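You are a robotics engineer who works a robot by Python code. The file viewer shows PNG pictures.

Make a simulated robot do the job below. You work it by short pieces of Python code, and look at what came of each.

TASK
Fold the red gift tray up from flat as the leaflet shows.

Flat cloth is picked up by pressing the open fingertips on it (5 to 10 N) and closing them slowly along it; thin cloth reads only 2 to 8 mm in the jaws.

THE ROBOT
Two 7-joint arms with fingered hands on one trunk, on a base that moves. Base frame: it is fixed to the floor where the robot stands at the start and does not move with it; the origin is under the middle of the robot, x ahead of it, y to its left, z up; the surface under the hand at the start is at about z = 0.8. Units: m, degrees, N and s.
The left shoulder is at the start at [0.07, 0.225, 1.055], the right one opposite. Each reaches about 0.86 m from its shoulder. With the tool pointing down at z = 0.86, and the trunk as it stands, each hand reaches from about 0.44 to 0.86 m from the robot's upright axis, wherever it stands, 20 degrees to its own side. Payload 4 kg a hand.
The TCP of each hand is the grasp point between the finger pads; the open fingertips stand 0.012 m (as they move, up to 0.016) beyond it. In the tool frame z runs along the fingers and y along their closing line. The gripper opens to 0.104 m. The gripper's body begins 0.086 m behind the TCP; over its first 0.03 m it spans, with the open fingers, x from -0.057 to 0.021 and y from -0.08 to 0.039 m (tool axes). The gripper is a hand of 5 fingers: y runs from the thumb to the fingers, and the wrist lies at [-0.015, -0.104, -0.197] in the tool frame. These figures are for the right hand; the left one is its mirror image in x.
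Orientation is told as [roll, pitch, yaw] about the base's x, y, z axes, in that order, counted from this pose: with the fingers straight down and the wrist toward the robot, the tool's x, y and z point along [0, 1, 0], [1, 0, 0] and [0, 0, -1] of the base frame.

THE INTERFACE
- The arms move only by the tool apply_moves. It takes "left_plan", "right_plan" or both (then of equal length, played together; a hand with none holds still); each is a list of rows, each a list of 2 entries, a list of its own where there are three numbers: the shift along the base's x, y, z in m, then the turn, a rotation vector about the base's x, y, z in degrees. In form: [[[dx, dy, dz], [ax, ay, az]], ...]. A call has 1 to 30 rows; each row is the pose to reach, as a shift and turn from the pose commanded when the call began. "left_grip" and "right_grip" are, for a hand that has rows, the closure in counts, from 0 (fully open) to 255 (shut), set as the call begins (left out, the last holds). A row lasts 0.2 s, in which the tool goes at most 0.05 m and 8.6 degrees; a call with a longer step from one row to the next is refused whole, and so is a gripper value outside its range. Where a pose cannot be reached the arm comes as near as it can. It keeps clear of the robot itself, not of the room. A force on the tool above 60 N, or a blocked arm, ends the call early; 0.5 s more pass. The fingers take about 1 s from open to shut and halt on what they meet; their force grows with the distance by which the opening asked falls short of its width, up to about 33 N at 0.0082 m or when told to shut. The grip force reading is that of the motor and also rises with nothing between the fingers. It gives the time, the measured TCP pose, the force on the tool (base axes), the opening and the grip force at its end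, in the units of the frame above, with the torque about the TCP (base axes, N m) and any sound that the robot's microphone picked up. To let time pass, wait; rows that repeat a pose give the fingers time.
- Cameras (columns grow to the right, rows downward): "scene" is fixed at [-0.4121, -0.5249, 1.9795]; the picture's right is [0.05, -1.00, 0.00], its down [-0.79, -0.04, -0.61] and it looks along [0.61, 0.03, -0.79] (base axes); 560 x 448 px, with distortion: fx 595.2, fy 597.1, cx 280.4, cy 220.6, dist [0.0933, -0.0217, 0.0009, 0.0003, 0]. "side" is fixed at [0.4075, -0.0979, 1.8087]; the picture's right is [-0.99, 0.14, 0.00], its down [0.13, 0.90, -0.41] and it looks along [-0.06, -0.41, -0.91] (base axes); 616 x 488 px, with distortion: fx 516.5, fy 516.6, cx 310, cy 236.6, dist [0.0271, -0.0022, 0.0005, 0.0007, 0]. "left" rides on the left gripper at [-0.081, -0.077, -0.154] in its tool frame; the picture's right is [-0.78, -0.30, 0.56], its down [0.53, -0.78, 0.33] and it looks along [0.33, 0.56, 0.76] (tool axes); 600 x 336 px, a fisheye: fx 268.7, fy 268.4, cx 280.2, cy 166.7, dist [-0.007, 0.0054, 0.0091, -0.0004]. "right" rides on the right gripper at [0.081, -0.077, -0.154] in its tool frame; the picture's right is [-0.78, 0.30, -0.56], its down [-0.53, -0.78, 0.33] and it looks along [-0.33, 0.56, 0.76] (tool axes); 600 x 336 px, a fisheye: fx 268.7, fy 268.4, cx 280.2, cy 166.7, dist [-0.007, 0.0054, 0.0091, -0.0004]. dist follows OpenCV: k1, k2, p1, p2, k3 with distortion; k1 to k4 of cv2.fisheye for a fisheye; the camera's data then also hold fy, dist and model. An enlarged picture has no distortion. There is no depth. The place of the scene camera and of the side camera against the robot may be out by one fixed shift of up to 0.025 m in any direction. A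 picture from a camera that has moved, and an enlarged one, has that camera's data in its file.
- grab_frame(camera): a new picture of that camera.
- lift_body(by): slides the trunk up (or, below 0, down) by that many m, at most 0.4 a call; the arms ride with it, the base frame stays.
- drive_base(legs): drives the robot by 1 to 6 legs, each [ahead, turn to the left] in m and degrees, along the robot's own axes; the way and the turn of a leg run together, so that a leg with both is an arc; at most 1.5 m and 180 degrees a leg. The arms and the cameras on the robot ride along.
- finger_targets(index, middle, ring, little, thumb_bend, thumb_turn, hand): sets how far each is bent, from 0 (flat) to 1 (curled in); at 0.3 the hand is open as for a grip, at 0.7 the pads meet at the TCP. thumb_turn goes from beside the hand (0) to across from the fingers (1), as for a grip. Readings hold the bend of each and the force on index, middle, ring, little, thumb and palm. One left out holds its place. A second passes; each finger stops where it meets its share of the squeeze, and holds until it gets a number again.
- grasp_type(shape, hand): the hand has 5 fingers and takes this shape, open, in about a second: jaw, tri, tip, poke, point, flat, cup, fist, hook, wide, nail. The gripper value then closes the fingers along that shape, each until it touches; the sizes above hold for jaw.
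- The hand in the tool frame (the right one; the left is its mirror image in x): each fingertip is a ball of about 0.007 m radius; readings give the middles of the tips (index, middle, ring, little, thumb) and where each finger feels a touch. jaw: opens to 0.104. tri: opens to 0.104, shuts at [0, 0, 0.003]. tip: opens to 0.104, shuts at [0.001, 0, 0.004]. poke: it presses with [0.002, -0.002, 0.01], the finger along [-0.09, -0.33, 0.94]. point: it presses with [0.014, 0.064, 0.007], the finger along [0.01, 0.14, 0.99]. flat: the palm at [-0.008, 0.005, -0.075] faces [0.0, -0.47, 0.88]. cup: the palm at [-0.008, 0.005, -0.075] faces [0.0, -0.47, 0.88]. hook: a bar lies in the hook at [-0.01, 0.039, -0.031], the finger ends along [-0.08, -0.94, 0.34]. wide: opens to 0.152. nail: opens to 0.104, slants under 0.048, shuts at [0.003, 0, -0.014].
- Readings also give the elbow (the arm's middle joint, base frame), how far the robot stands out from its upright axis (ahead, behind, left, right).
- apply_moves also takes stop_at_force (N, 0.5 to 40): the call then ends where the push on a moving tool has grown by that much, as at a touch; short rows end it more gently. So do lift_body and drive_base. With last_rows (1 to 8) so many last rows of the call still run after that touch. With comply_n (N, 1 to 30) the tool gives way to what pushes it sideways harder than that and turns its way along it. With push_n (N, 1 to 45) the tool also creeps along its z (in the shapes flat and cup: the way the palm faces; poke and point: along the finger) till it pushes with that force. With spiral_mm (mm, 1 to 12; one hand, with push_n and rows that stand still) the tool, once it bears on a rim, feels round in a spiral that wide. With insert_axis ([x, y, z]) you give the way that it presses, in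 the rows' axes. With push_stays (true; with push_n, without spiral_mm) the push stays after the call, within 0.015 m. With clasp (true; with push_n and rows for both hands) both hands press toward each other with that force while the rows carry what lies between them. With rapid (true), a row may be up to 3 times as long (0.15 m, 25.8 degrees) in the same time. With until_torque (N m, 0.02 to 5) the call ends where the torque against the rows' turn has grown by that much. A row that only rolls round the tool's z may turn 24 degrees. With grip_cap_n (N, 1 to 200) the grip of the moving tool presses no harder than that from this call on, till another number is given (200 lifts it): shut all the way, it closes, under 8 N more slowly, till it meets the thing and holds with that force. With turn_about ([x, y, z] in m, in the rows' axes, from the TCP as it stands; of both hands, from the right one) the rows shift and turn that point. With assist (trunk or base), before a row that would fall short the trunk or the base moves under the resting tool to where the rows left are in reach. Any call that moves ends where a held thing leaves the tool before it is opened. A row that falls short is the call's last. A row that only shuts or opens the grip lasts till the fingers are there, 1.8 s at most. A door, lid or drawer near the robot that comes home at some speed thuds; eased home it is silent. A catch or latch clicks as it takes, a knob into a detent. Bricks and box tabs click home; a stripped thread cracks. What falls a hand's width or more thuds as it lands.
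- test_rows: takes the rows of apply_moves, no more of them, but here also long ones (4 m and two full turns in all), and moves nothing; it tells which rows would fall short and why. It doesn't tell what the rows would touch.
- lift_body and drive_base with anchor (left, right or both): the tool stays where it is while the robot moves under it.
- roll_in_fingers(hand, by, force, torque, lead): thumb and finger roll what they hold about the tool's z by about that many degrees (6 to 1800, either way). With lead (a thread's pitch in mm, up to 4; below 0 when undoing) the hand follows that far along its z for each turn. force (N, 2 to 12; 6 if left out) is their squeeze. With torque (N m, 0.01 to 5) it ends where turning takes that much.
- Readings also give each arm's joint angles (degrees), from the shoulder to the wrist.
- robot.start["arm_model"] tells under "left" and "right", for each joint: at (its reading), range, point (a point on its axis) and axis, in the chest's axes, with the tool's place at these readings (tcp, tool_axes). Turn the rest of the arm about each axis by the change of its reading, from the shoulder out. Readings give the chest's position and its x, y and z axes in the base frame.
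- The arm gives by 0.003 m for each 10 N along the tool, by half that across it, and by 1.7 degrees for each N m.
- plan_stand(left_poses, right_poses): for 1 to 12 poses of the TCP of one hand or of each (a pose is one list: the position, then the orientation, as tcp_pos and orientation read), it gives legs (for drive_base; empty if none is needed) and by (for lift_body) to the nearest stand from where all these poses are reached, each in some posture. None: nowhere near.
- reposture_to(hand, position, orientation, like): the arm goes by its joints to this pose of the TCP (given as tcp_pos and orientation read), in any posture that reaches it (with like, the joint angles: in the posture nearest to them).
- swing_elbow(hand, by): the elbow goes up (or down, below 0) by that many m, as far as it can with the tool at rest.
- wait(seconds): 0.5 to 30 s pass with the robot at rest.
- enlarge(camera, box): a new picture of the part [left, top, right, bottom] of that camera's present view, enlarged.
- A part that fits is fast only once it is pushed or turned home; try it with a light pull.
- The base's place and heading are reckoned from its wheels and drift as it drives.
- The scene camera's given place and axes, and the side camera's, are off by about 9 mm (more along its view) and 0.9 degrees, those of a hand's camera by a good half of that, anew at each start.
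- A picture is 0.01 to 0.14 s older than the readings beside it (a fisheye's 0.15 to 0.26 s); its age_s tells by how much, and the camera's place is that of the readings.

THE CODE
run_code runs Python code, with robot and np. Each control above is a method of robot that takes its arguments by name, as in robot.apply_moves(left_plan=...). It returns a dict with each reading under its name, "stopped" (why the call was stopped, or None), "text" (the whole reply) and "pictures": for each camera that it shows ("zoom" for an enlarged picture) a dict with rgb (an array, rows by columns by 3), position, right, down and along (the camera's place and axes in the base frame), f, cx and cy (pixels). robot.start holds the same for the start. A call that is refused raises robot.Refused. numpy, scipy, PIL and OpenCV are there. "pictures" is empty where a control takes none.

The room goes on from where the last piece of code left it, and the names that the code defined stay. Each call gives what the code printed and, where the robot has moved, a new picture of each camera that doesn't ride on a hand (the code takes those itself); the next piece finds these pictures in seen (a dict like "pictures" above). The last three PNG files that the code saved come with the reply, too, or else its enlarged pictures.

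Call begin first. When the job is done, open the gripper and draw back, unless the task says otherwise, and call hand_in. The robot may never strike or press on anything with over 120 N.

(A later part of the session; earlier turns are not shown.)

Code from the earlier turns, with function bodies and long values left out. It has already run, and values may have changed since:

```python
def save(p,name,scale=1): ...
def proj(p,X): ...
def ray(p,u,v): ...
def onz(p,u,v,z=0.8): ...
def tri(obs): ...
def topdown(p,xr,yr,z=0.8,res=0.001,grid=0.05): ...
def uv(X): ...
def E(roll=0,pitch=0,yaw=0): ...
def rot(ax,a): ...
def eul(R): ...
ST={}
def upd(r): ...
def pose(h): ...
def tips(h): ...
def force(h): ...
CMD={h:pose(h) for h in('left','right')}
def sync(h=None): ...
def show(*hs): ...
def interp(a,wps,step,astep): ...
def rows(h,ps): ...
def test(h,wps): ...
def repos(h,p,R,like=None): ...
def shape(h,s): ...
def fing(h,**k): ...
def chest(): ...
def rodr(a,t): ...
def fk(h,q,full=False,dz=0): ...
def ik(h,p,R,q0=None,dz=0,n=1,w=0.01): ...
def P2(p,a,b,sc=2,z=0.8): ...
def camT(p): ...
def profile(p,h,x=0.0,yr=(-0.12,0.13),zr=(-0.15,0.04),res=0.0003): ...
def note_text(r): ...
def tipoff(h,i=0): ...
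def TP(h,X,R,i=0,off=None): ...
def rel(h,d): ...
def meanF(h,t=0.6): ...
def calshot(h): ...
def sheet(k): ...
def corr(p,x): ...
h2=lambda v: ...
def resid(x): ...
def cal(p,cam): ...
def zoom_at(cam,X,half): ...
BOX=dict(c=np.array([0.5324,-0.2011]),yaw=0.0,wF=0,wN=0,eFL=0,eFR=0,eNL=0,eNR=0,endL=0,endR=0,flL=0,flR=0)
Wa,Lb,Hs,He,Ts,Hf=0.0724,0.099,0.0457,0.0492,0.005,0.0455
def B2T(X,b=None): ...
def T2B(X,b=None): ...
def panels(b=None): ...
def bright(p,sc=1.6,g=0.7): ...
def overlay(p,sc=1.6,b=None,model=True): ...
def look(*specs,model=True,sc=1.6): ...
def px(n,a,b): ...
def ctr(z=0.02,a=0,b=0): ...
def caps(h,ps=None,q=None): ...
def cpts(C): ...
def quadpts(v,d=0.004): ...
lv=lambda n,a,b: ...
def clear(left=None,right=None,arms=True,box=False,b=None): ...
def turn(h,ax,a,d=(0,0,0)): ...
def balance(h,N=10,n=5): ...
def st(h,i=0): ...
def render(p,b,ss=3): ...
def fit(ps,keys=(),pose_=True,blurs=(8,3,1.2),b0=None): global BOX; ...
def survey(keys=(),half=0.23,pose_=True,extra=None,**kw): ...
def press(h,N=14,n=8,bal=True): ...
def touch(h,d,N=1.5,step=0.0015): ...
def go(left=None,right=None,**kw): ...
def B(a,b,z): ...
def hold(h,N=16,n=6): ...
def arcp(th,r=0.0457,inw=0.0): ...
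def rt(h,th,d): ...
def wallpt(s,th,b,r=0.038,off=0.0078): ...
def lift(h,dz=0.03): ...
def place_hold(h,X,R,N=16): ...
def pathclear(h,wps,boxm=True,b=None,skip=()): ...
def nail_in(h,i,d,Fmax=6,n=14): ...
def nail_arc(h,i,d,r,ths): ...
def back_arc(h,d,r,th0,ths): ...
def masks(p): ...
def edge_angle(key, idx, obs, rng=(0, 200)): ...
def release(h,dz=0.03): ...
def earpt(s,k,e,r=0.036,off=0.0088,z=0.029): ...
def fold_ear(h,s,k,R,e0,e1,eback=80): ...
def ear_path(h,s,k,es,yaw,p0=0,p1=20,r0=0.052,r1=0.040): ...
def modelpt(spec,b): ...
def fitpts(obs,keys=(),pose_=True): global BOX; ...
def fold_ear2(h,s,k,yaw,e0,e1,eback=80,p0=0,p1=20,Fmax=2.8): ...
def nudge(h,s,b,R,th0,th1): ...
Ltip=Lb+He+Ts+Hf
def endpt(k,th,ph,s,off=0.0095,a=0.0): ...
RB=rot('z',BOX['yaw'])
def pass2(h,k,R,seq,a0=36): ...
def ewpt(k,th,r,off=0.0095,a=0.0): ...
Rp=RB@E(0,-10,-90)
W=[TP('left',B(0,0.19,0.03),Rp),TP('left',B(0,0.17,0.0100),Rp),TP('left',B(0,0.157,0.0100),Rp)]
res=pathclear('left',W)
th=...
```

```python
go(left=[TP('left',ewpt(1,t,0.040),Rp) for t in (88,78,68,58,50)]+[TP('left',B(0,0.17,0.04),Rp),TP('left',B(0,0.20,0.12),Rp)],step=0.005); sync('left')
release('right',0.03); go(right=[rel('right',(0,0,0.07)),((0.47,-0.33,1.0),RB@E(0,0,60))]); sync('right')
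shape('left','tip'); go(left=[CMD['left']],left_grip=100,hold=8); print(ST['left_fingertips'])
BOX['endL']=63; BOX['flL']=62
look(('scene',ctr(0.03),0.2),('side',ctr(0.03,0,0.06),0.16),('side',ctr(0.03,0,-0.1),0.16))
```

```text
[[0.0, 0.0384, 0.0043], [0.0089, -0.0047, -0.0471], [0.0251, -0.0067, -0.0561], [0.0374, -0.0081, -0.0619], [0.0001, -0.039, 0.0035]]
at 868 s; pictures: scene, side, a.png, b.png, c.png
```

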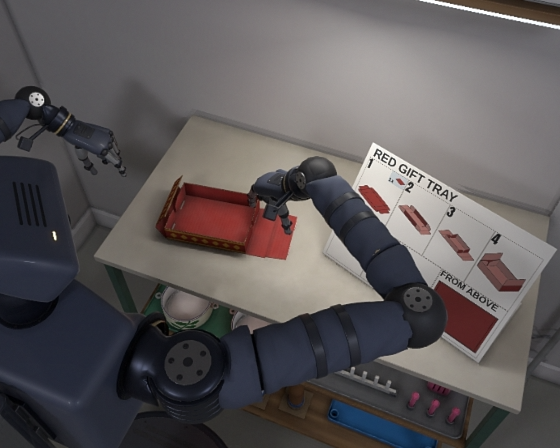

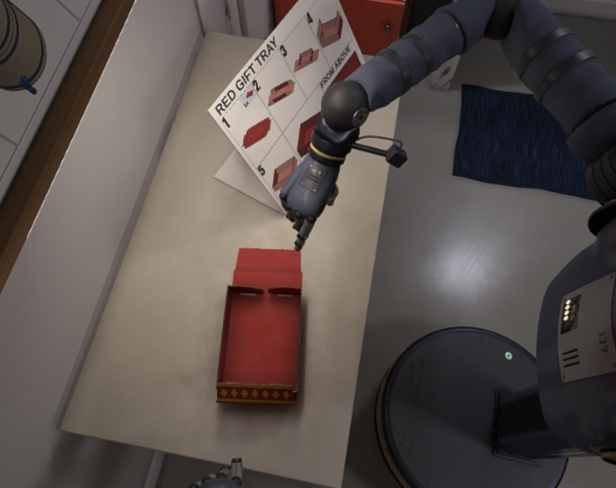

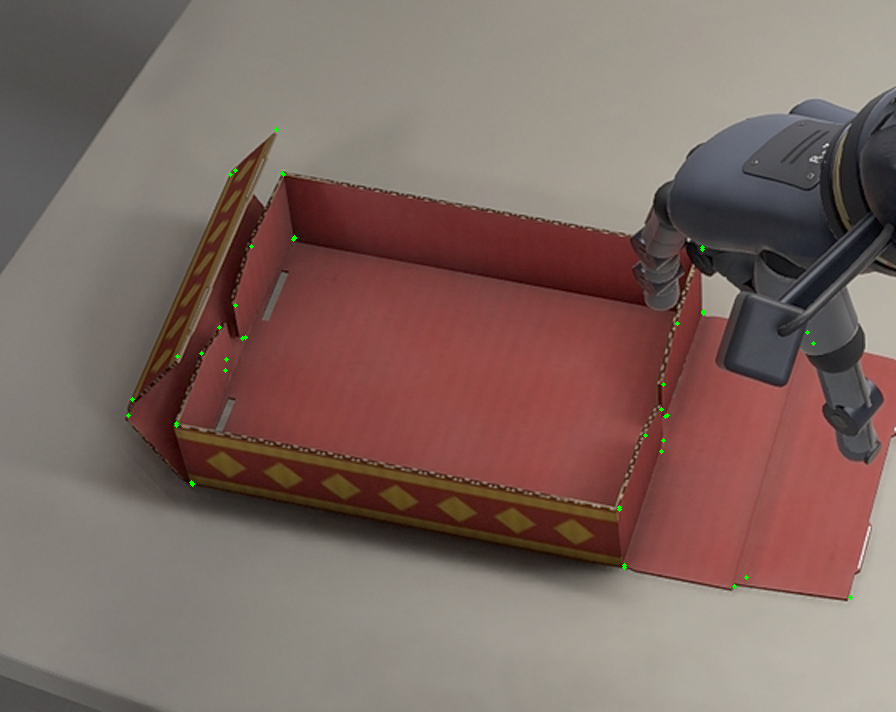

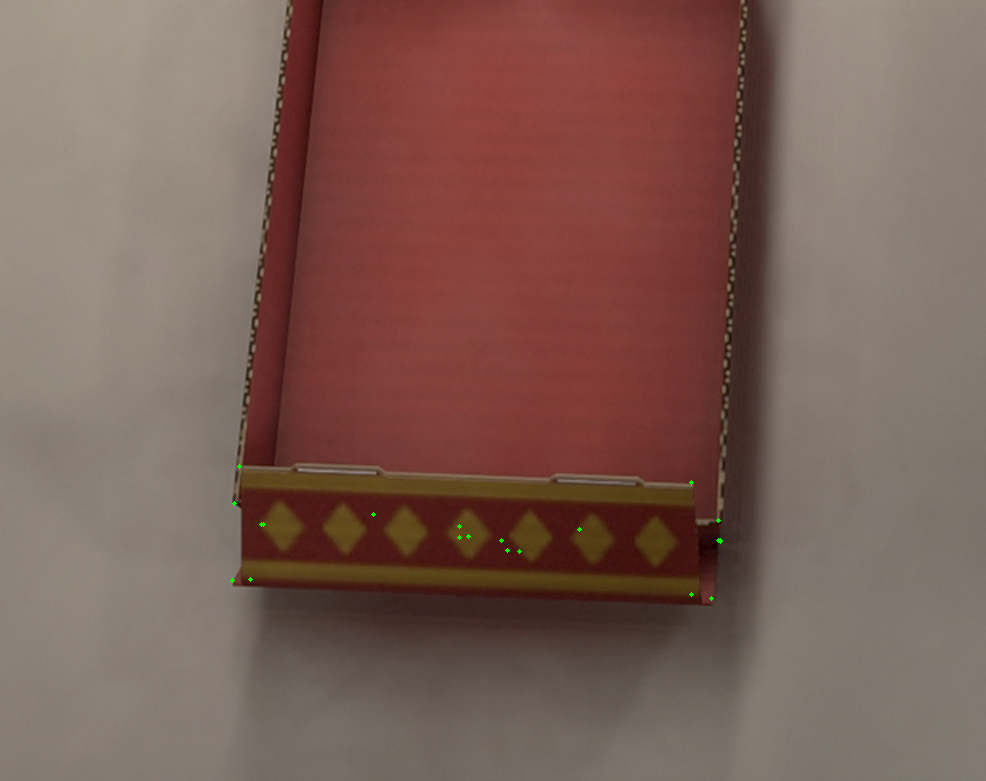

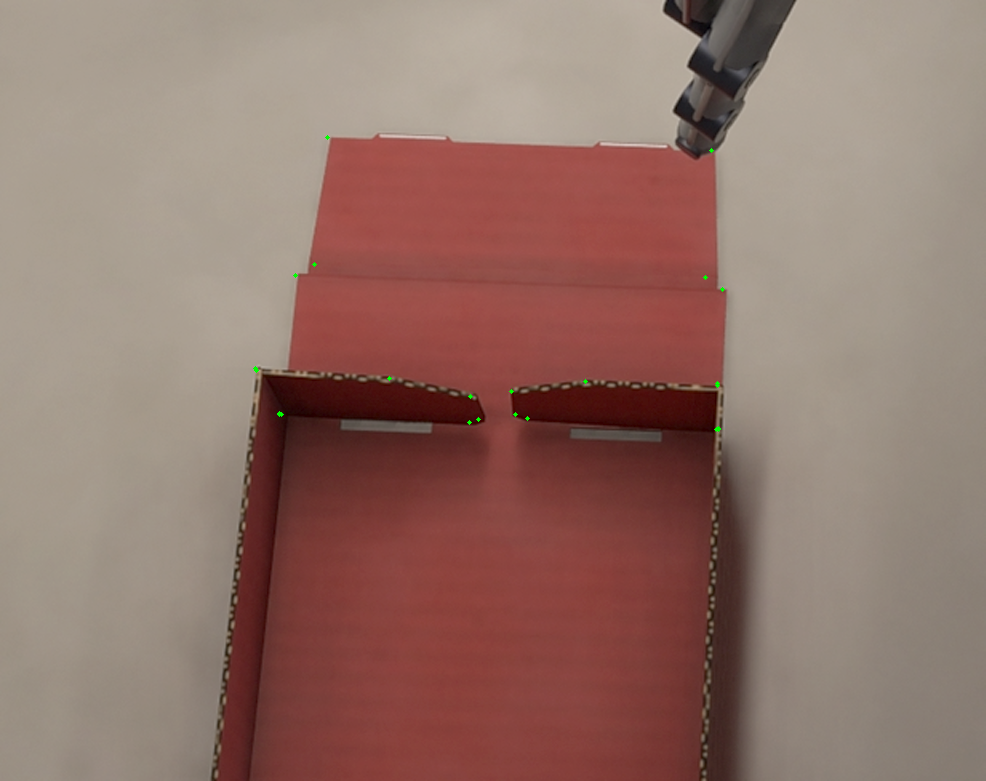

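```python
fitpts([('c',386,426,'slot',2),('c',616,436,'slot',3),('c',330,138,'flR',1),('c',297,274,'endR',1),('c',726,291,'endR',2),('a',275,296,'slot',0),('a',849,600,'flR',2),('b',232,585,'endL',1),('b',713,604,'endL',2),('a',127,418,'endL',2),('a',275,133,'flL',1),('b',693,486,'flL',2),('a',285,175,'wF',1),('c',259,371,'wF',2),('a',177,425,'wN',1),('c',721,388,'wN',2)],['endL','flL','wF','wN'])
RB=rot('z',BOX['yaw']); Rh=RB@E(0,-0.7,-90); Xh=B(-0.008,0.014,0.012)
W=[((Xh[0],Xh[1]+0.1,0.95),Rh),((Xh[0],Xh[1],0.93),Rh),(Xh+[0,0,0.002],Rh)]; res=pathclear('left',W)
go(left=W[:2]); place_hold('left',Xh,Rh,N=14)
shape('right','nail'); go(right=[CMD['right']],hold=9,right_grip=130); print(ST['right_fingertips']); sync('right')
for yw in (90,75):
  for a in (0,-0.012):
    Rn=RB@E(0,-4.5,yw); x=TP('right',B(a,-Ltip-0.012,0.009),Rn,4); print(yw,a,clear(None,x)[30:],ik('right',*x)[0][2])
sv=ST['right_fingertips']; ST['right_fingertips']=[[0.0147,0.0625,-0.0001],[-0.0089,-0.0074,-0.0572],[-0.0246,-0.0101,-0.0624],[-0.0371,-0.0093,-0.0675],[0.0183,0.0309,-0.027]]
for yw in (90,60,40):
  for a in (0,-0.02):
    Rp=RB@E(0,-10,yw); x=TP('right',B(a,-0.20,0.016),Rp); print('point',yw,a,clear(None,x)[30:],ik('right',*x)[0][2])
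ST['right_fingertips']=sv
```

```text
{'c': [0.535, -0.1507], 'yaw': 9.7, 'wF': 88.6, 'wN': 89.4, 'eFL': 88.0, 'eFR': 91.2, 'eNL': 85.0, 'eNR': 89.2, 'endL': 61.4, 'endR': 0.0, 'flL': 65.2, 'flR': 0.0} [ 0.1 -0.3 -0.2 -0.9  0.2 -0.2  0.6  0.3 -0.1 -0.4  0.  -0.2 -0.1 -0.4
  0.6  0.  -0.1 -0.2 -1.  -0.8  0.1 -0.6  0.1 -0.3 -1.4 -0.6  0.  -0.8
 -1.1 -0.2 -0.1 -1.1]
path left 26 jm 41 {'table': (0.001, 'thumb', 25), 'base': (0.0, 'thumb', 25)}
left holding [ 0.2 -0.  14.1] [8.1, 0.0, 0.1, 0.1, 5.7, 0.0] 14
[[-0.0001, 0.0318, -0.0123], [-0.0087, -0.0036, -0.0464], [-0.0247, -0.0069, -0.0542], [-0.0356, -0.008, -0.0621], [0.0007, -0.0332, -0.0124]]
90 0  'right-leaf': ('fore', (0.0)), 'hands': ('f0', 'f0', (0.083))} 36
90 -0.012  'right-leaf': ('fore', (0.011)), 'hands': ('f0', 'f0', (0.083))} 41
75 0  'right-leaf': ('fore', (0.019)), 'hands': ('f1', 'f0', (0.09))} 51
75 -0.012  'right-leaf': ('fore', (0.024)), 'hands': ('f0', 'f0', (0.087))} 52
point 90 0  'right-leaf': ('fore', (-0.042)), 'hands': ('f0', 'f0', (0.164))} 5
point 90 -0.02  'right-leaf': ('fore', (-0.041)), 'hands': ('f0', 'f0', (0.164))} 16
point 60 0  'right-leaf': ('f3', (-0.003)), 'hands': ('f0', 'f0', (0.164))} 57
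point 60 -0.02  'right-leaf': ('f3', (0.007)), 'hands': ('f0', 'f0', (0.164))} 50
point 40 0  'right-leaf': ('f3', (0.011)), 'hands': ('f0', 'f0', (0.164))} 59
point 40 -0.02  'right-leaf': ('f3', (0.019)), 'hands': ('f0', 'f0', (0.164))} 55
at 883 s; pictures: scene, side
```

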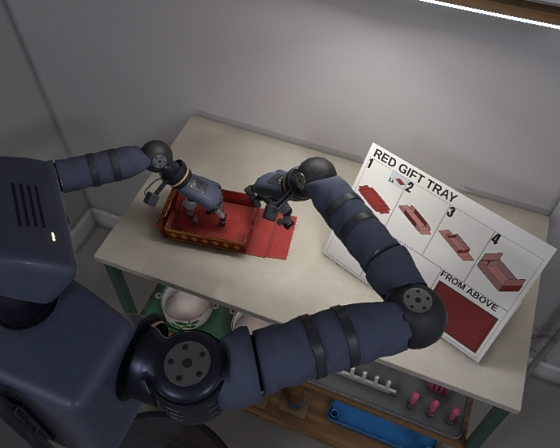

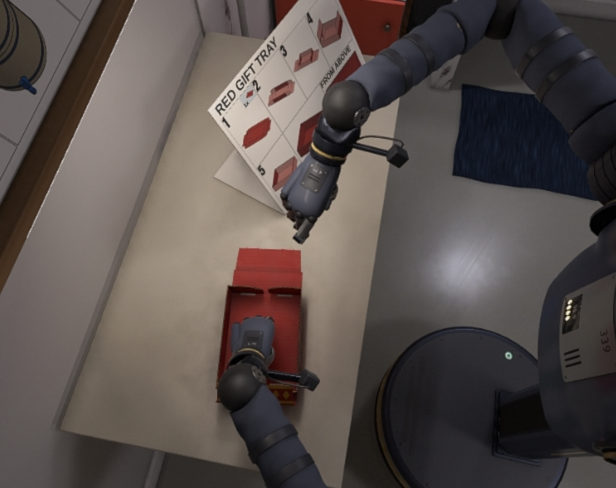

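```python
go(right=[((0.40,-0.42,1.08),RB@E(0,0,40))]); sync('right')
release('left',0.03); go(left=[rel('left',(0,0,0.09))]); sync('left')
shape('left','tri'); go(left=[CMD['left']],left_grip=165,hold=8); print(ST['left_fingertips'],ST['left_opening'])
Rg=RB@E(0,0,0); Xg=B(-Wa-0.0005,0.0,0.038)
W=[(Xg+[0,0,0.1],Rg),(Xg,Rg)]; res=pathclear('left',W); test('left',W)
assert res['hand'][0]>0.02
go(left=W[:1],hold=1); sync('left'); go(left=W[1:],step=0.01,hold=2); show('left')
go(left=[CMD['left']],left_grip=255,grip_cap_n=5,hold=8); show('left'); print(ST['left_opening'])
look(('scene',ctr(0.03),0.2),('side',ctr(0.03),0.22))
```

```text
[[-0.0093, 0.0249, 0.004], [0.0086, 0.0253, 0.0034], [0.0249, -0.0068, -0.0551], [0.0353, -0.007, -0.0617], [0.0002, -0.0255, 0.0035]] 0.0372
path left 19 jm 26 {'table': (0.026, 'thumb', 18)}
left every row is in reach
left fingertips at the last pose, as now bent (base frame): [[0.402, -0.324, 0.834], [0.407, -0.307, 0.834], [0.377, -0.285, 0.893], [0.378, -0.274, 0.9], [0.354, -0.306, 0.835]]
left p [ 0.4644 -0.1642  0.8377] e [-0.   0.2  9.5] F [-0.3 -1.  -0.5] ff [0.1, 0.0, 0.1, 0.0, 0.0, 0.1] q [53.4, 19.7, -79.7, 104.6, 19.1, -94.0, 86.9] idx [ 0.4904 -0.1692  0.8336] th [ 0.4392 -0.1682  0.8343]
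left p [ 0.4645 -0.1641  0.8379] e [-0.   0.2  9.5] F [-0.   0.4  0.2] ff [2.3, 1.8, 0.0, 0.0, 4.1, 0.0] q [53.4, 19.7, -79.7, 104.6, 19.1, -94.0, 86.9] idx [ 0.4685 -0.1719  0.834 ] th [ 0.4548 -0.1664  0.835 ]
0.0
at 902 s; pictures: scene, side, a.png, b.png
```

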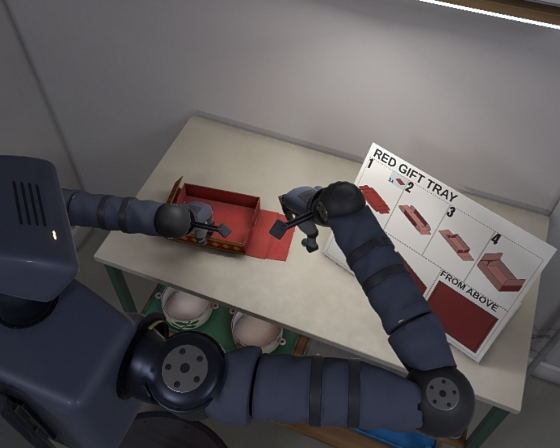

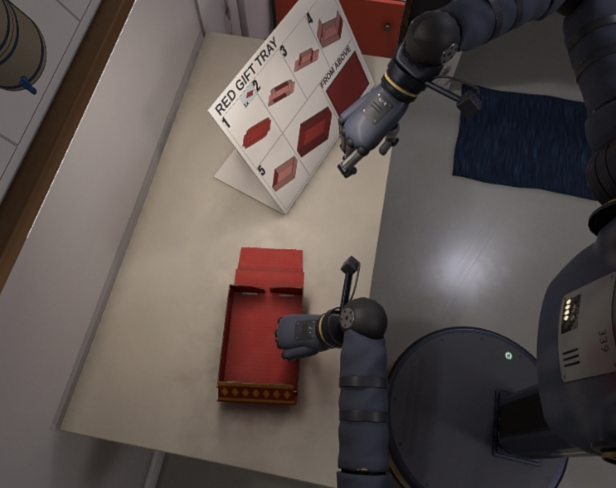

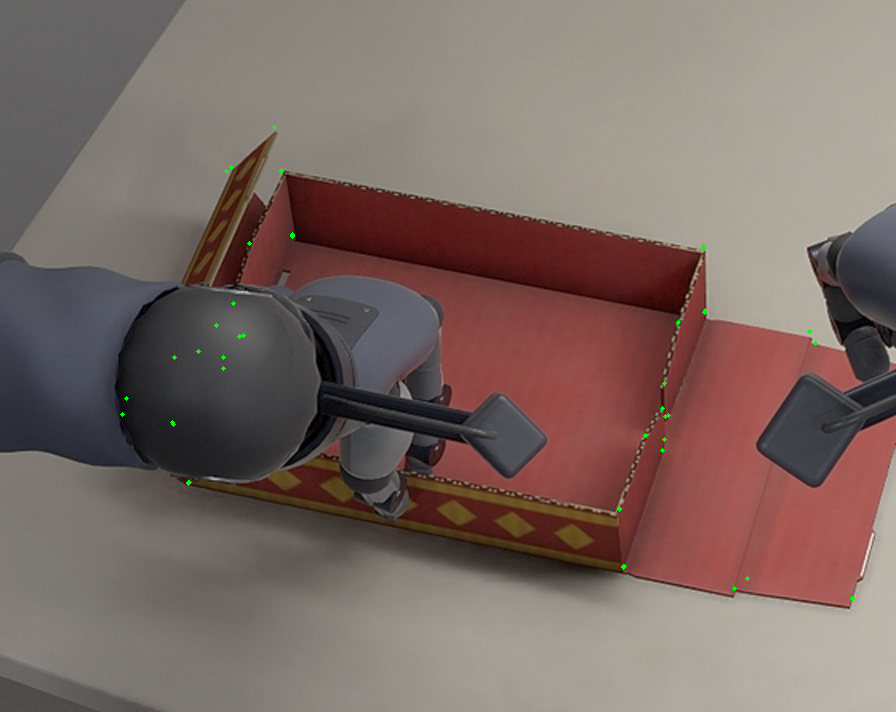

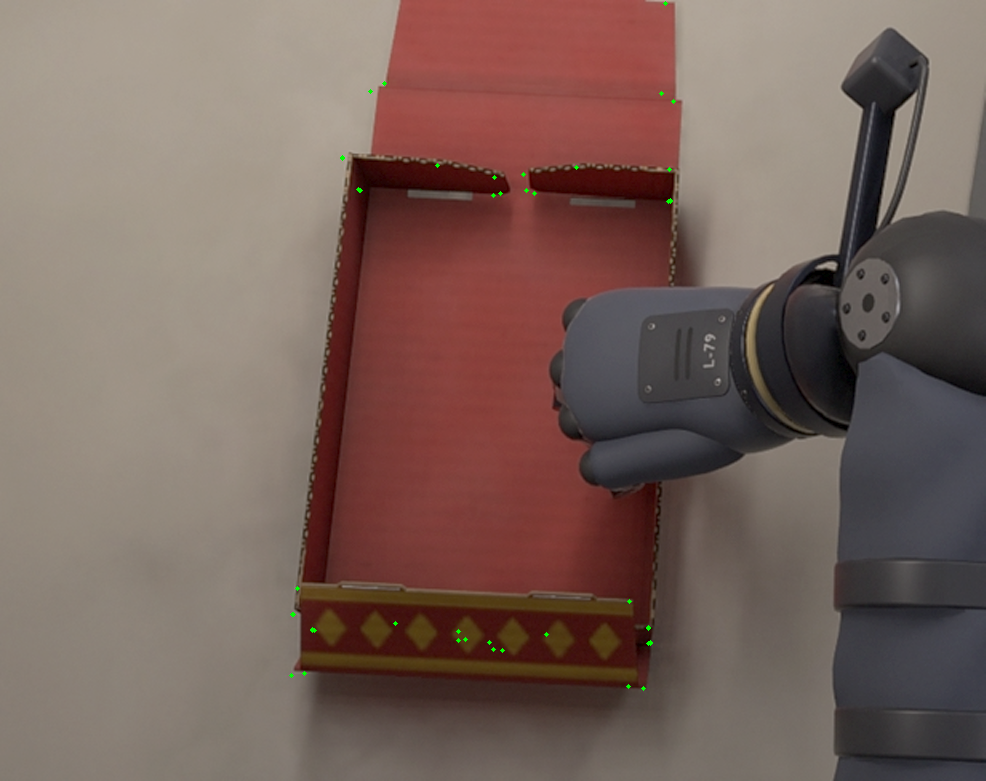

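```python
BOX['c']=BOX['c']+[-0.003,-0.001]
def carry(h,c1,yaw1):
    c0=np.r_[BOX['c'],0]; c1=np.r_[c1,0]; Rz=rot('z',yaw1-BOX['yaw']); p,R=CMD[h]
    go(**{h:[(c1+Rz@(p-c0),Rz@R)]},step=0.003,astep=1.5,hold=2); st(h)
    BOX['c']=c1[:2].copy(); BOX['yaw']=yaw1
carry('left',(0.525,-0.118),-8.)
go(left=[CMD['left']],left_grip=165,hold=5); go(left=[rel('left',(0,0,0.1))],step=0.01); sync('left')
RB=rot('z',BOX['yaw']); go(left=[((0.50,0.10,0.98),RB@E(0,0,-70))],grip_cap_n=200); sync('left')
shape('left','tip'); go(left=[CMD['left']],left_grip=100,hold=8)
look(('scene',ctr(0.03),0.2),('side',ctr(0.03,0,0.06),0.16),('side',ctr(0.03,0,-0.1),0.16))
```

```text
l tip [ 0.4586 -0.1158  0.8337] F [0.  0.  0.8] ff [2.4, 1.9, 0.1, 0.0, 4.1, 0.0] [[-0.0078, -0.0016, 0.0047], [0.0088, -0.0022, 0.0037], None, None, [0.0013, -0.004, 0.0013]]
at 917 s; pictures: scene, side, a.png, b.png, c.png
```

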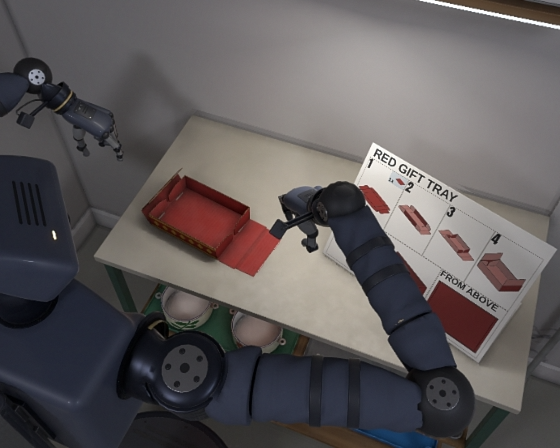

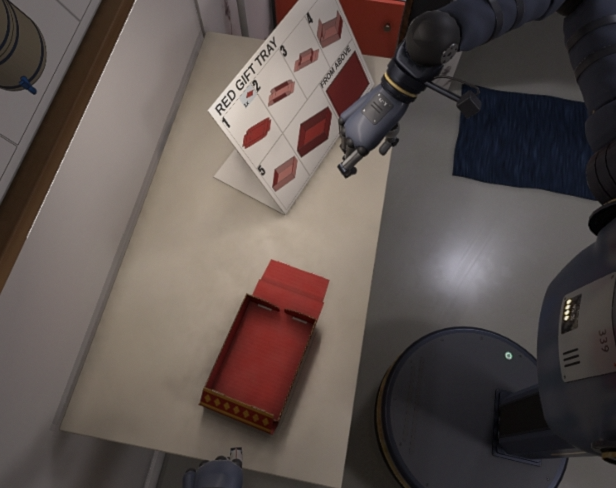

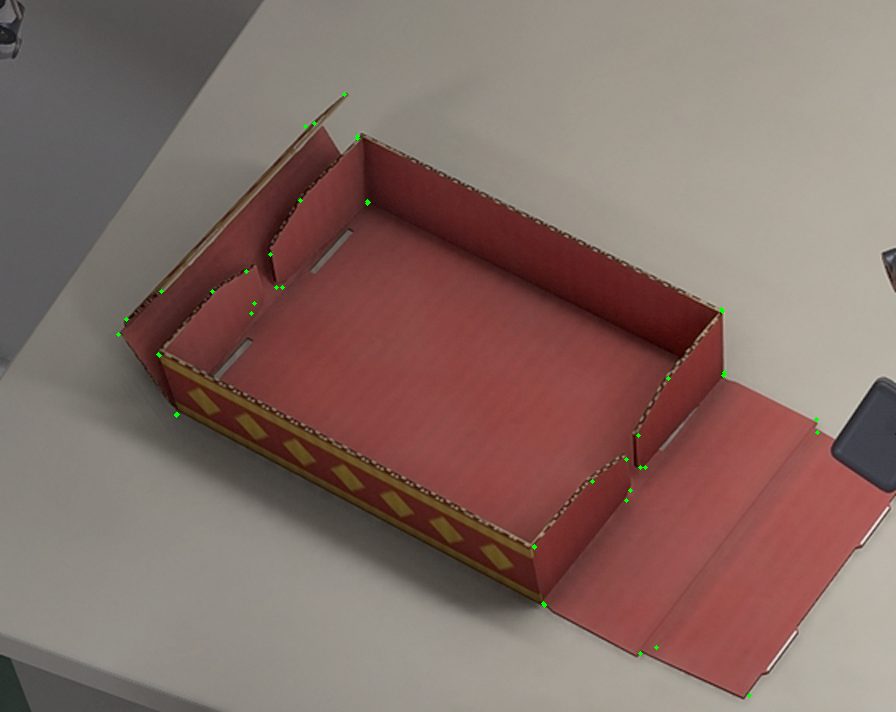

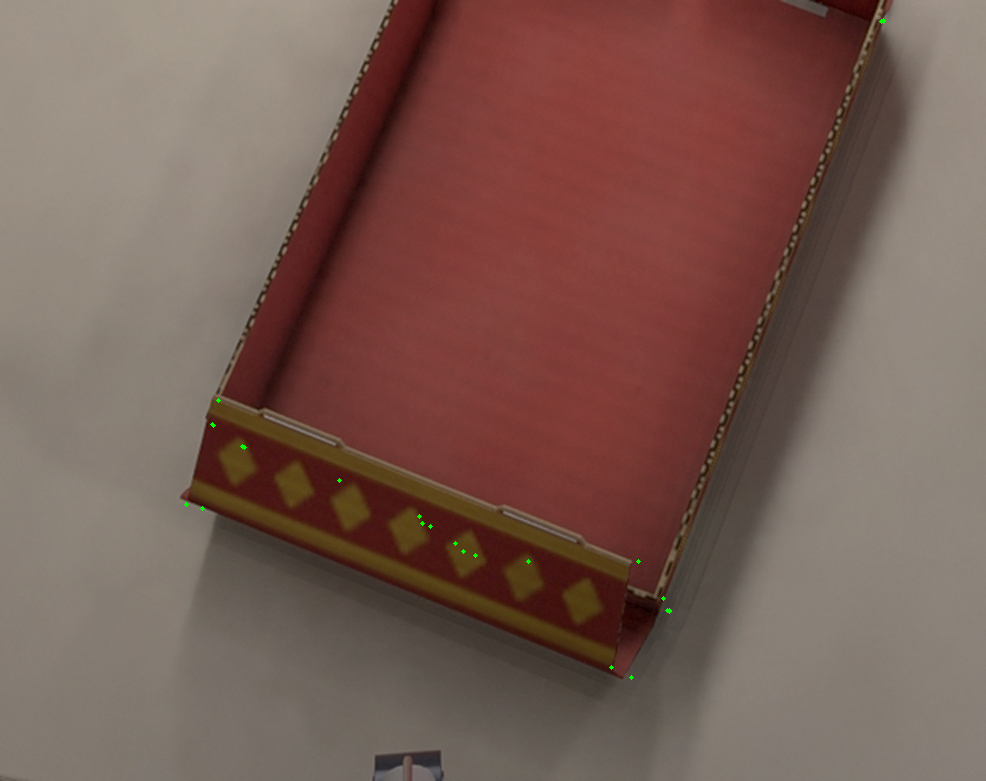

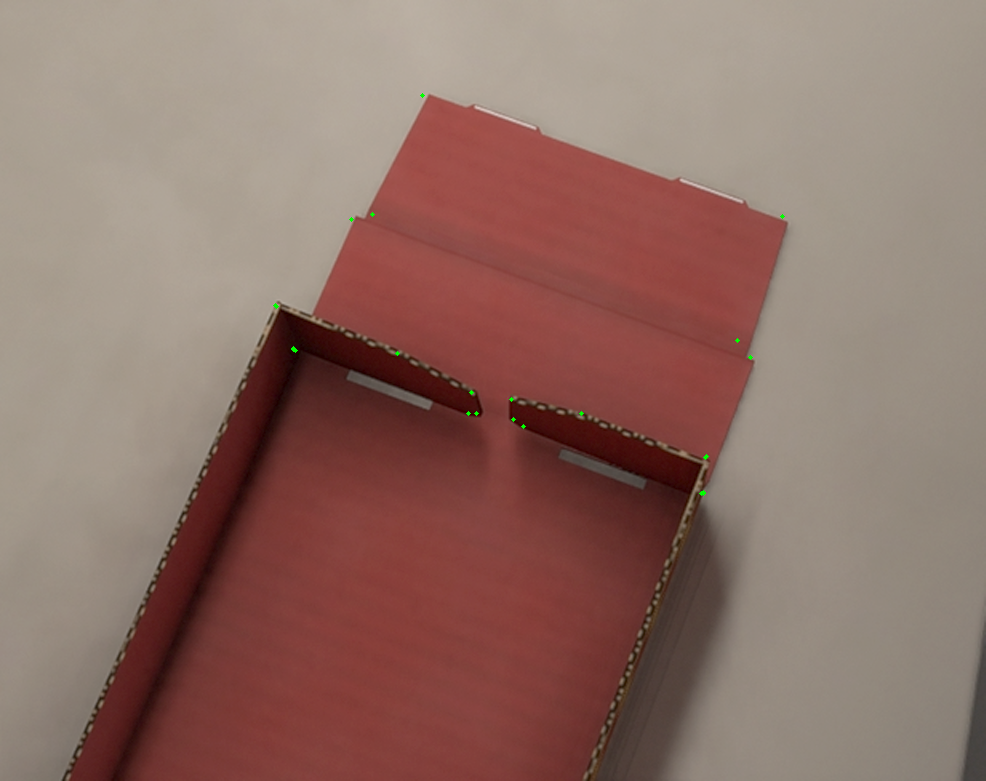

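```python
fitpts([('c',390,391,'slot',2),('c',602,469,'slot',3),('c',428,95,'flR',1),('c',788,222,'flR',2),('c',357,216,'endR',1),('c',753,362,'endR',2),('a',332,251,'slot',0),('a',745,697,'flR',2),('b',181,497,'endL',1),('b',624,679,'endL',2)])
RB=rot('z',BOX['yaw']); Rh=RB@E(0,-0.7,-90); Xh=B(-0.008,0.014,0.012)
W=[((Xh[0],Xh[1]+0.1,0.96),Rh),((Xh[0],Xh[1],0.94),Rh),(Xh+[0,0,0.002],Rh)]; res=pathclear('left',W)
go(left=W[:2]); place_hold('left',Xh,Rh,N=14)
Rn=RB@E(0,-4.5,90); X=B(0.0,-Ltip-0.012,0.014)
W=[TP('right',X+[0,0,0.12],Rn,4),TP('right',X,Rn,4)]; res=pathclear('right',W); assert res['leaf'][0]>0.03 and res['hand'][0]>0.02
go(right=W,step=0.02,hold=2); sync('right'); show('right'); print(clear())
ok=nail_in('right',4,RB[:,1],Fmax=6); st('left')
look(('right',tips('right')[4],0.04),model=False)
```

```text
{'c': [0.5255, -0.118], 'yaw': -8.8, 'wF': 88.6, 'wN': 89.4, 'eFL': 88.0, 'eFR': 91.2, 'eNL': 85.0, 'eNR': 89.2, 'endL': 61.4, 'endR': 0.0, 'flL': 65.2, 'flR': 0.0} [-0.1 -0.5  0.1 -0.4  0.4 -0.1 -0.1 -0.3 -0.3  0.7  0.2 -0.3 -0.5 -0.1
 -0.5  0.3 -0.1  0.4 -0.4 -0.4]
path left 24 jm 36 {'table': (0.001, 'thumb', 23), 'base': (0.0, 'thumb', 23)}
left holding [-1.4  1.3 14.9] [5.7, 0.0, 0.0, 0.1, 9.3, 0.1] 14
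path right 23 jm 21 {'table': (0.005, 'thumb', 22)}
STOPPED stopped in row 2 (left hand): the held thing left the tool; the commanded pose is now the measured one
right p [ 0.4022 -0.4158  1.0715] e [ 0.1 -0.5 50.9] F [ 0.6 -0.5 -0.6] ff [0.0, 0.0, 0.0, 0.0, 0.0, 0.0] q [101.0, 75.9, -89.5, 123.4, 100.7, -60.5, -3.6] idx [ 0.4223 -0.3913  1.0841] th [ 0.3806 -0.4412  1.0836]
{'left-leaf': ('f0', (0.276)), 'right-leaf': ('f3', (0.238)), 'hands': ('palm', 'f0', (0.301))}
  B [-0.0933 -0.3392  0.2624] F 0.3 0.5 [0.0, 0.1, 0.0, 0.0, 0.1, 0.0]
  B [-0.0935 -0.337   0.2576] F -0.3 -0.3 [0.0, 0.0, 0.0, 0.0, 0.0, 0.1]
  B [-0.0937 -0.3333  0.2541] F -0.2 0.6 [0.0, 0.1, 0.1, 0.0, 0.1, 0.0]
  B [-0.0935 -0.3327  0.25  ] F 0.2 0.2 [0.1, 0.0, 0.0, 0.0, 0.0, 0.1]
  B [-0.093  -0.3307  0.2473] F 0.7 -0.3 [0.0, 0.1, 0.0, 0.0, 0.0, 0.1]
  B [-0.0927 -0.3285  0.2438] F -0.4 0.3 [0.1, 0.0, 0.1, 0.1, 0.1, 0.0]
  B [-0.0942 -0.3261  0.2394] F -0.1 -0.2 [0.1, 0.0, 0.0, 0.0, 0.1, 0.1]
  B [-0.0933 -0.3241  0.2358] F 0.4 0.5 [0.1, 0.0, 0.0, 0.0, 0.1, 0.0]
  B [-0.0924 -0.3213  0.2329] F 0.1 0.0 [0.1, 0.0, 0.1, 0.0, 0.0, 0.1]
  B [-0.0932 -0.3201  0.2289] F 0.2 -0.7 [0.0, 0.0, 0.0, 0.1, 0.0, 0.0]
  B [-0.0939 -0.318   0.2242] F -0.2 0.3 [0.1, 0.1, 0.1, 0.0, 0.0, 0.1]
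  B [-0.0925 -0.3158  0.2218] F -0.4 0.0 [0.1, 0.0, 0.0, 0.1, 0.0, 0.0]
  B [-0.0942 -0.3131  0.2169] F 0.4 -0.1 [0.0, 0.1, 0.0, 0.0, 0.0, 0.0]
  B [-0.0939 -0.3125  0.2125] F 0.0 0.5 [0.0, 0.0, 0.0, 0.1, 0.0, 0.0]
l tip [ 0.5164 -0.1446  0.8092] F [ 1.4 -1.1 14.7] ff [2.0, 0.0, 0.0, 0.1, 12.6, 0.0] [[-0.0027, 0.043, 0.0118], None, None, None, [-0.0045, -0.043, 0.0103]]
at 943 s; pictures: scene, side, a.png
```

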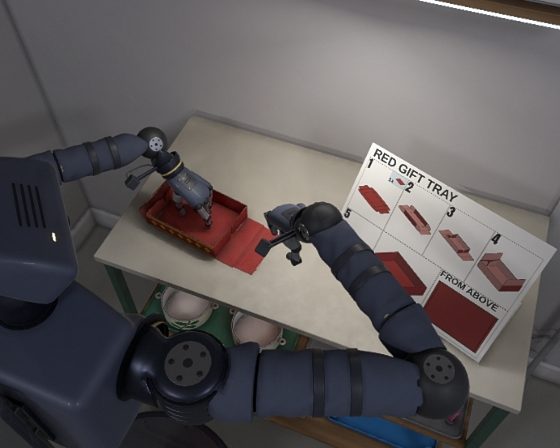

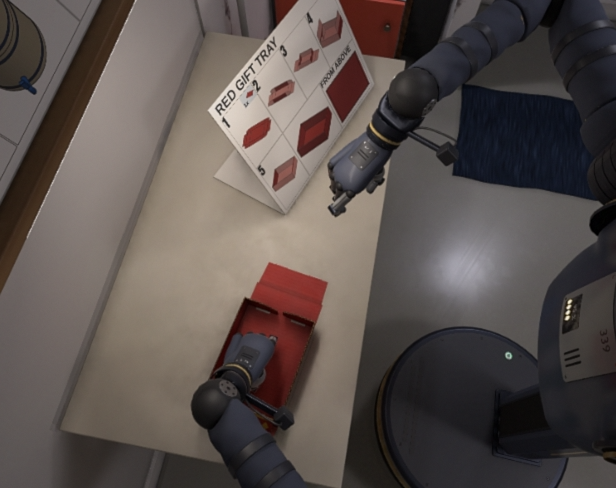

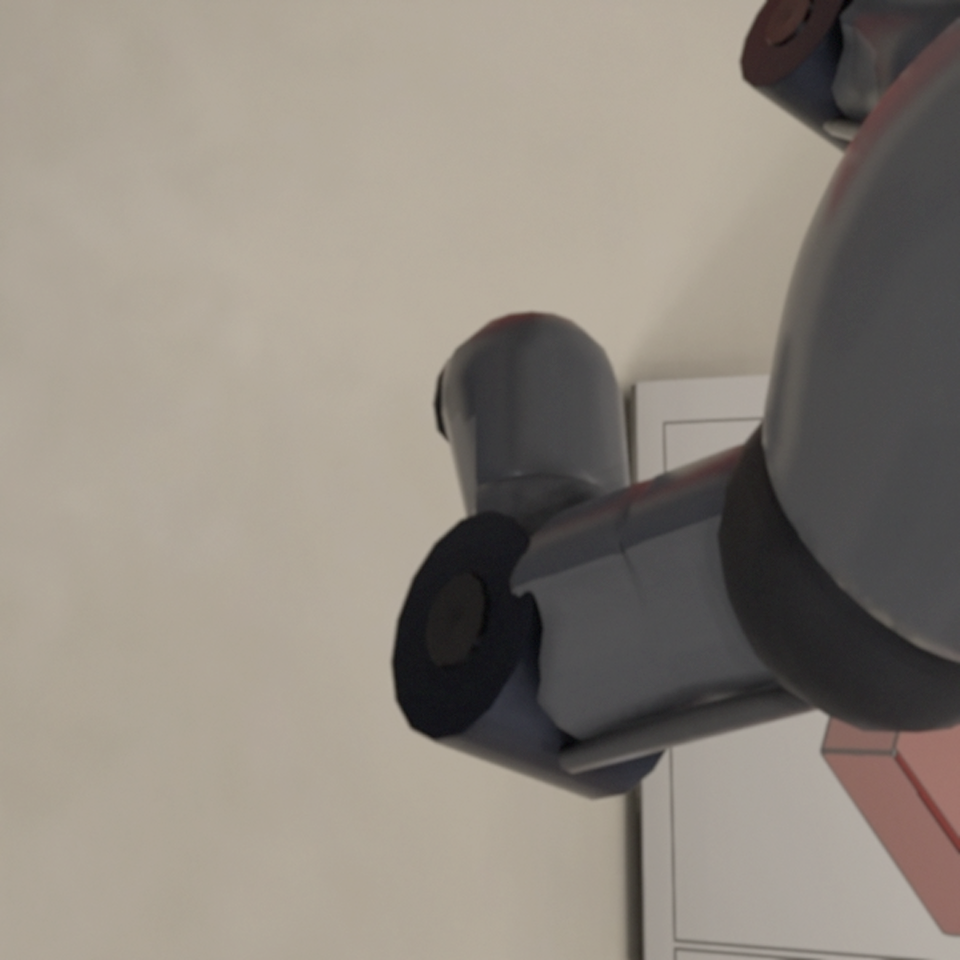

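```python
_go2=go
def go(left=None,right=None,**kw):
    for attempt in range(3):
        r=_go2(left,right,**kw)
        if not r['stopped'] or 'as much as was asked' in r['stopped']: return r
        h='left' if left is not None else 'right'; w=left if left is not None else right
        other='right hand' if h=='left' else 'left hand'
        if 'held thing left' in r['stopped'] and other in r['stopped'] and len(w)==1 and (left is None or right is None): continue
        raise RuntimeError(r['stopped'])
    raise RuntimeError(r['stopped'])
hold('left',14); sync('right')
X=B(0.0,-Ltip-0.012,0.014)
W=[TP('right',X+[0,0,0.12],Rn,4),TP('right',X,Rn,4)]; res=pathclear('right',W); assert res['leaf'][0]>0.03 and res['hand'][0]>0.02
for w in W: go(right=[w],step=0.02,hold=1)
sync('right'); show('right'); print(clear())
ok=nail_in('right',4,RB[:,1],Fmax=6); st('left')
look(('right',tips('right')[4],0.04),model=False)
```

```text
left holding [ 0.1  0.3 13.5] [9.5, 0.0, 0.0, 0.0, 4.6, 0.1] 14
path right 19 jm 21 {'table': (0.005, 'thumb', 18)}
right p [ 0.4992 -0.2928  0.8044] e [ 0.  -4.1 80.8] F [ 0.3 -0.1  0.1] ff [0.0, 0.0, 0.0, 0.0, 0.0, 0.1] q [66.1, 39.8, -90.8, 81.5, 109.2, -42.4, -57.1] idx [ 0.5042 -0.2624  0.8189] th [ 0.493  -0.3263  0.8144]
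{'left-leaf': ('f0', (0.285)), 'right-leaf': ('wrist', (0.095)), 'hands': ('f0', 'f0', (0.074))}
  B [ 0.0013 -0.2085  0.007 ] F 1.0 1.7 [0.0, 0.0, 0.0, 0.0, 3.0, 0.1]
  B [ 0.0017 -0.2053  0.0082] F 0.9 2.8 [0.0, 0.0, 0.0, 0.0, 2.4, 0.0]
  B [ 0.0022 -0.2038  0.0089] F 0.3 2.6 [0.1, 0.0, 0.0, 0.0, 2.1, 0.0]
  B [ 0.0003 -0.2002  0.0093] F 0.3 2.1 [0.0, 0.0, 0.0, 0.1, 2.8, 0.0]
  B [ 0.0005 -0.1996  0.0072] F 1.2 4.7 [0.0, 0.0, 0.0, 0.1, 4.1, 0.0]
  B [ 0.0008 -0.1966  0.0083] F 0.6 2.1 [0.1, 0.0, 0.0, 0.0, 2.5, 0.0]
  B [ 0.0009 -0.1949  0.0089] F 2.8 3.8 [0.0, 0.0, 0.1, 0.0, 5.9, 0.1]
  B [ 0.001  -0.1946  0.0093] F 4.5 3.1 [0.1, 0.1, 0.0, 0.1, 6.5, 0.1]
  B [ 0.0008 -0.1949  0.0099] F 5.1 2.2 [0.0, 0.0, 0.0, 0.1, 8.2, 0.0]
  B [ 0.0009 -0.195   0.0097] F 7.1 2.6 [0.0, 0.0, 0.1, 0.0, 8.5, 0.0]
l tip [ 0.5169 -0.1437  0.8085] F [ 0.5  1.7 14.2] ff [9.8, 0.0, 0.0, 0.0, 4.4, 0.0] [[-0.0034, 0.0421, 0.0111], None, None, None, [-0.004, -0.0443, 0.0109]]
at 965 s; pictures: scene, side, a.png
```

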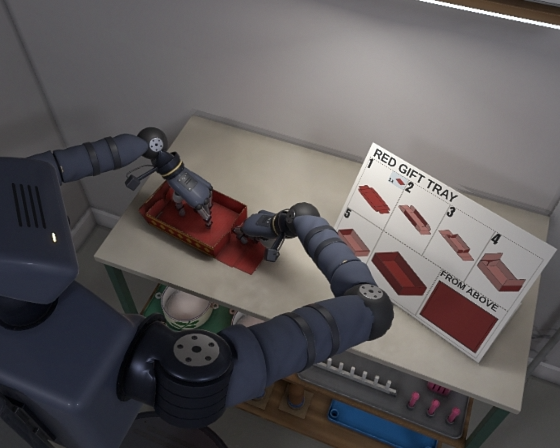

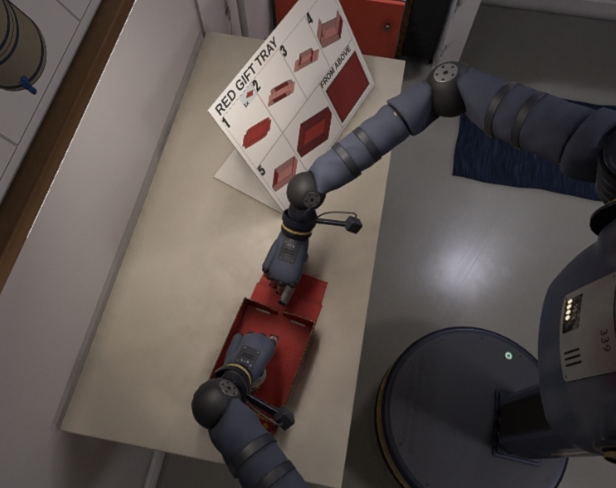

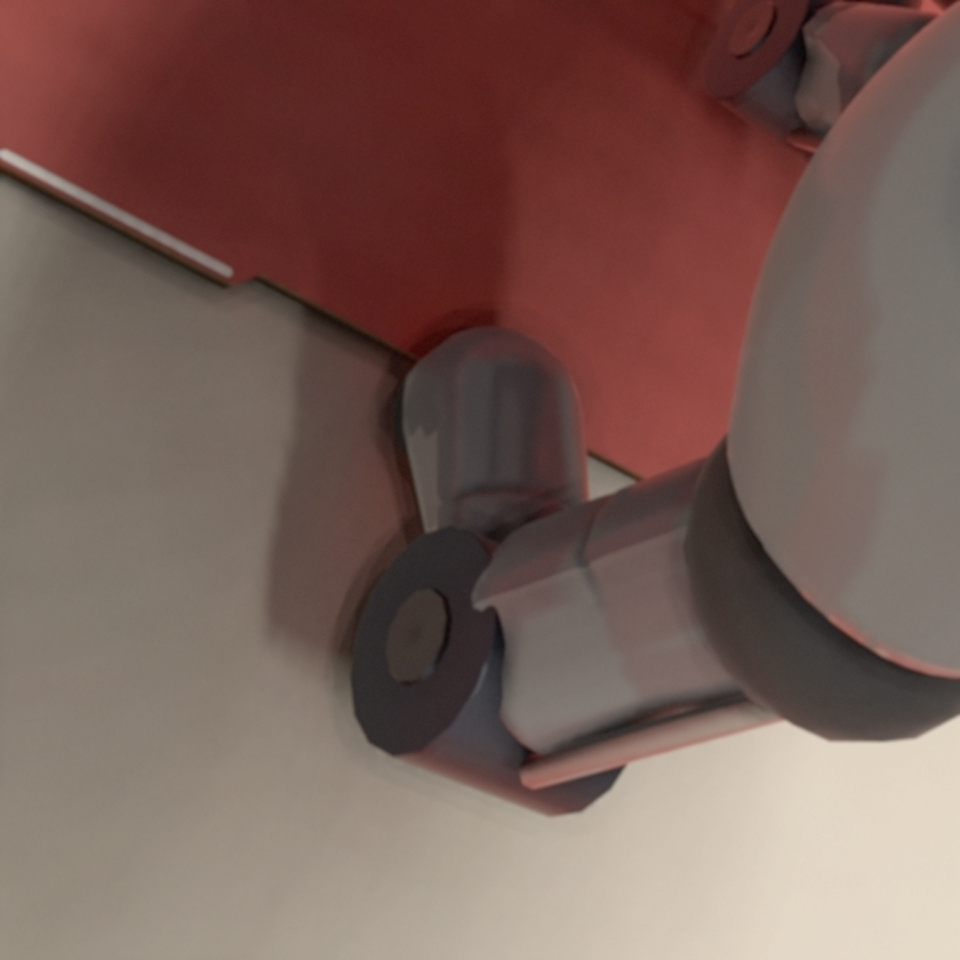

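```python
ok=nail_arc('right',4,RB[:,1],0.0495,(3,6,10,15,20,26,32,39,46,53,60,67,73)); print(ok); st('left')
if ok: back_arc('right',RB[:,1],0.0495,73,(62,50,42,36))
go(right=[rel('right',-RB[:,1]*0.010),rel('right',-RB[:,1]*0.016+[0,0,0.02]),rel('right',-RB[:,1]*0.03+[-0.05,0,0.08])],step=0.006,hold=1); sync('right')
BOX['flR']=35.
look(('scene',ctr(0.02,0,-0.06),0.16),('side',ctr(0.02,0,-0.11),0.15))
```

```text
th 3 rad 5.0 tan -1.0 [-0.0011 -0.1942  0.0096] [0.1, 0.1, 0.0, 0.1, 5.0, 0.1]
  th 6 rad 3.6 tan -1.1 [-0.     -0.1941  0.0127] [0.1, 0.0, 0.0, 0.0, 4.1, 0.0]
  th 10 rad 3.1 tan -0.5 [-0.0012 -0.1917  0.0149] [0.0, 0.0, 0.0, 0.0, 3.2, 0.0]
  th 15 rad 3.9 tan -0.4 [ 0.0003 -0.1917  0.0202] [0.0, 0.1, 0.1, 0.0, 3.8, 0.1]
  th 20 rad 3.8 tan -0.6 [ 0.0009 -0.1905  0.0242] [0.0, 0.0, 0.0, 0.0, 4.0, 0.0]
  th 26 rad 2.2 tan -0.3 [ 0.0025 -0.1873  0.0305] [0.1, 0.1, 0.0, 0.0, 2.8, 0.0]
  th 32 rad 4.9 tan -1.8 [-0.0003 -0.1857  0.0338] [0.0, 0.0, 0.0, 0.1, 4.0, 0.0]
  th 39 rad 2.7 tan -1.8 [ 0.0007 -0.1803  0.0396] [0.1, 0.0, 0.0, 0.0, 3.3, 0.0]
  th 46 rad 3.3 tan -0.8 [ 0.0003 -0.1788  0.0425] [0.0, 0.0, 0.0, 0.0, 3.0, 0.0]
  th 53 rad -0.9 tan -0.3 [-0.0008 -0.1735  0.0482] [0.0, 0.0, 0.0, 0.0, 0.0, 0.0]
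False
l tip [ 0.5156 -0.143   0.8073] F [-0.3  1.8 14.1] ff [7.5, 0.1, 0.1, 0.0, 6.7, 0.1] [[-0.0023, 0.0416, 0.0107], None, None, None, [-0.003, -0.042, 0.0107]]
at 983 s; pictures: scene, side, a.png, b.png
```

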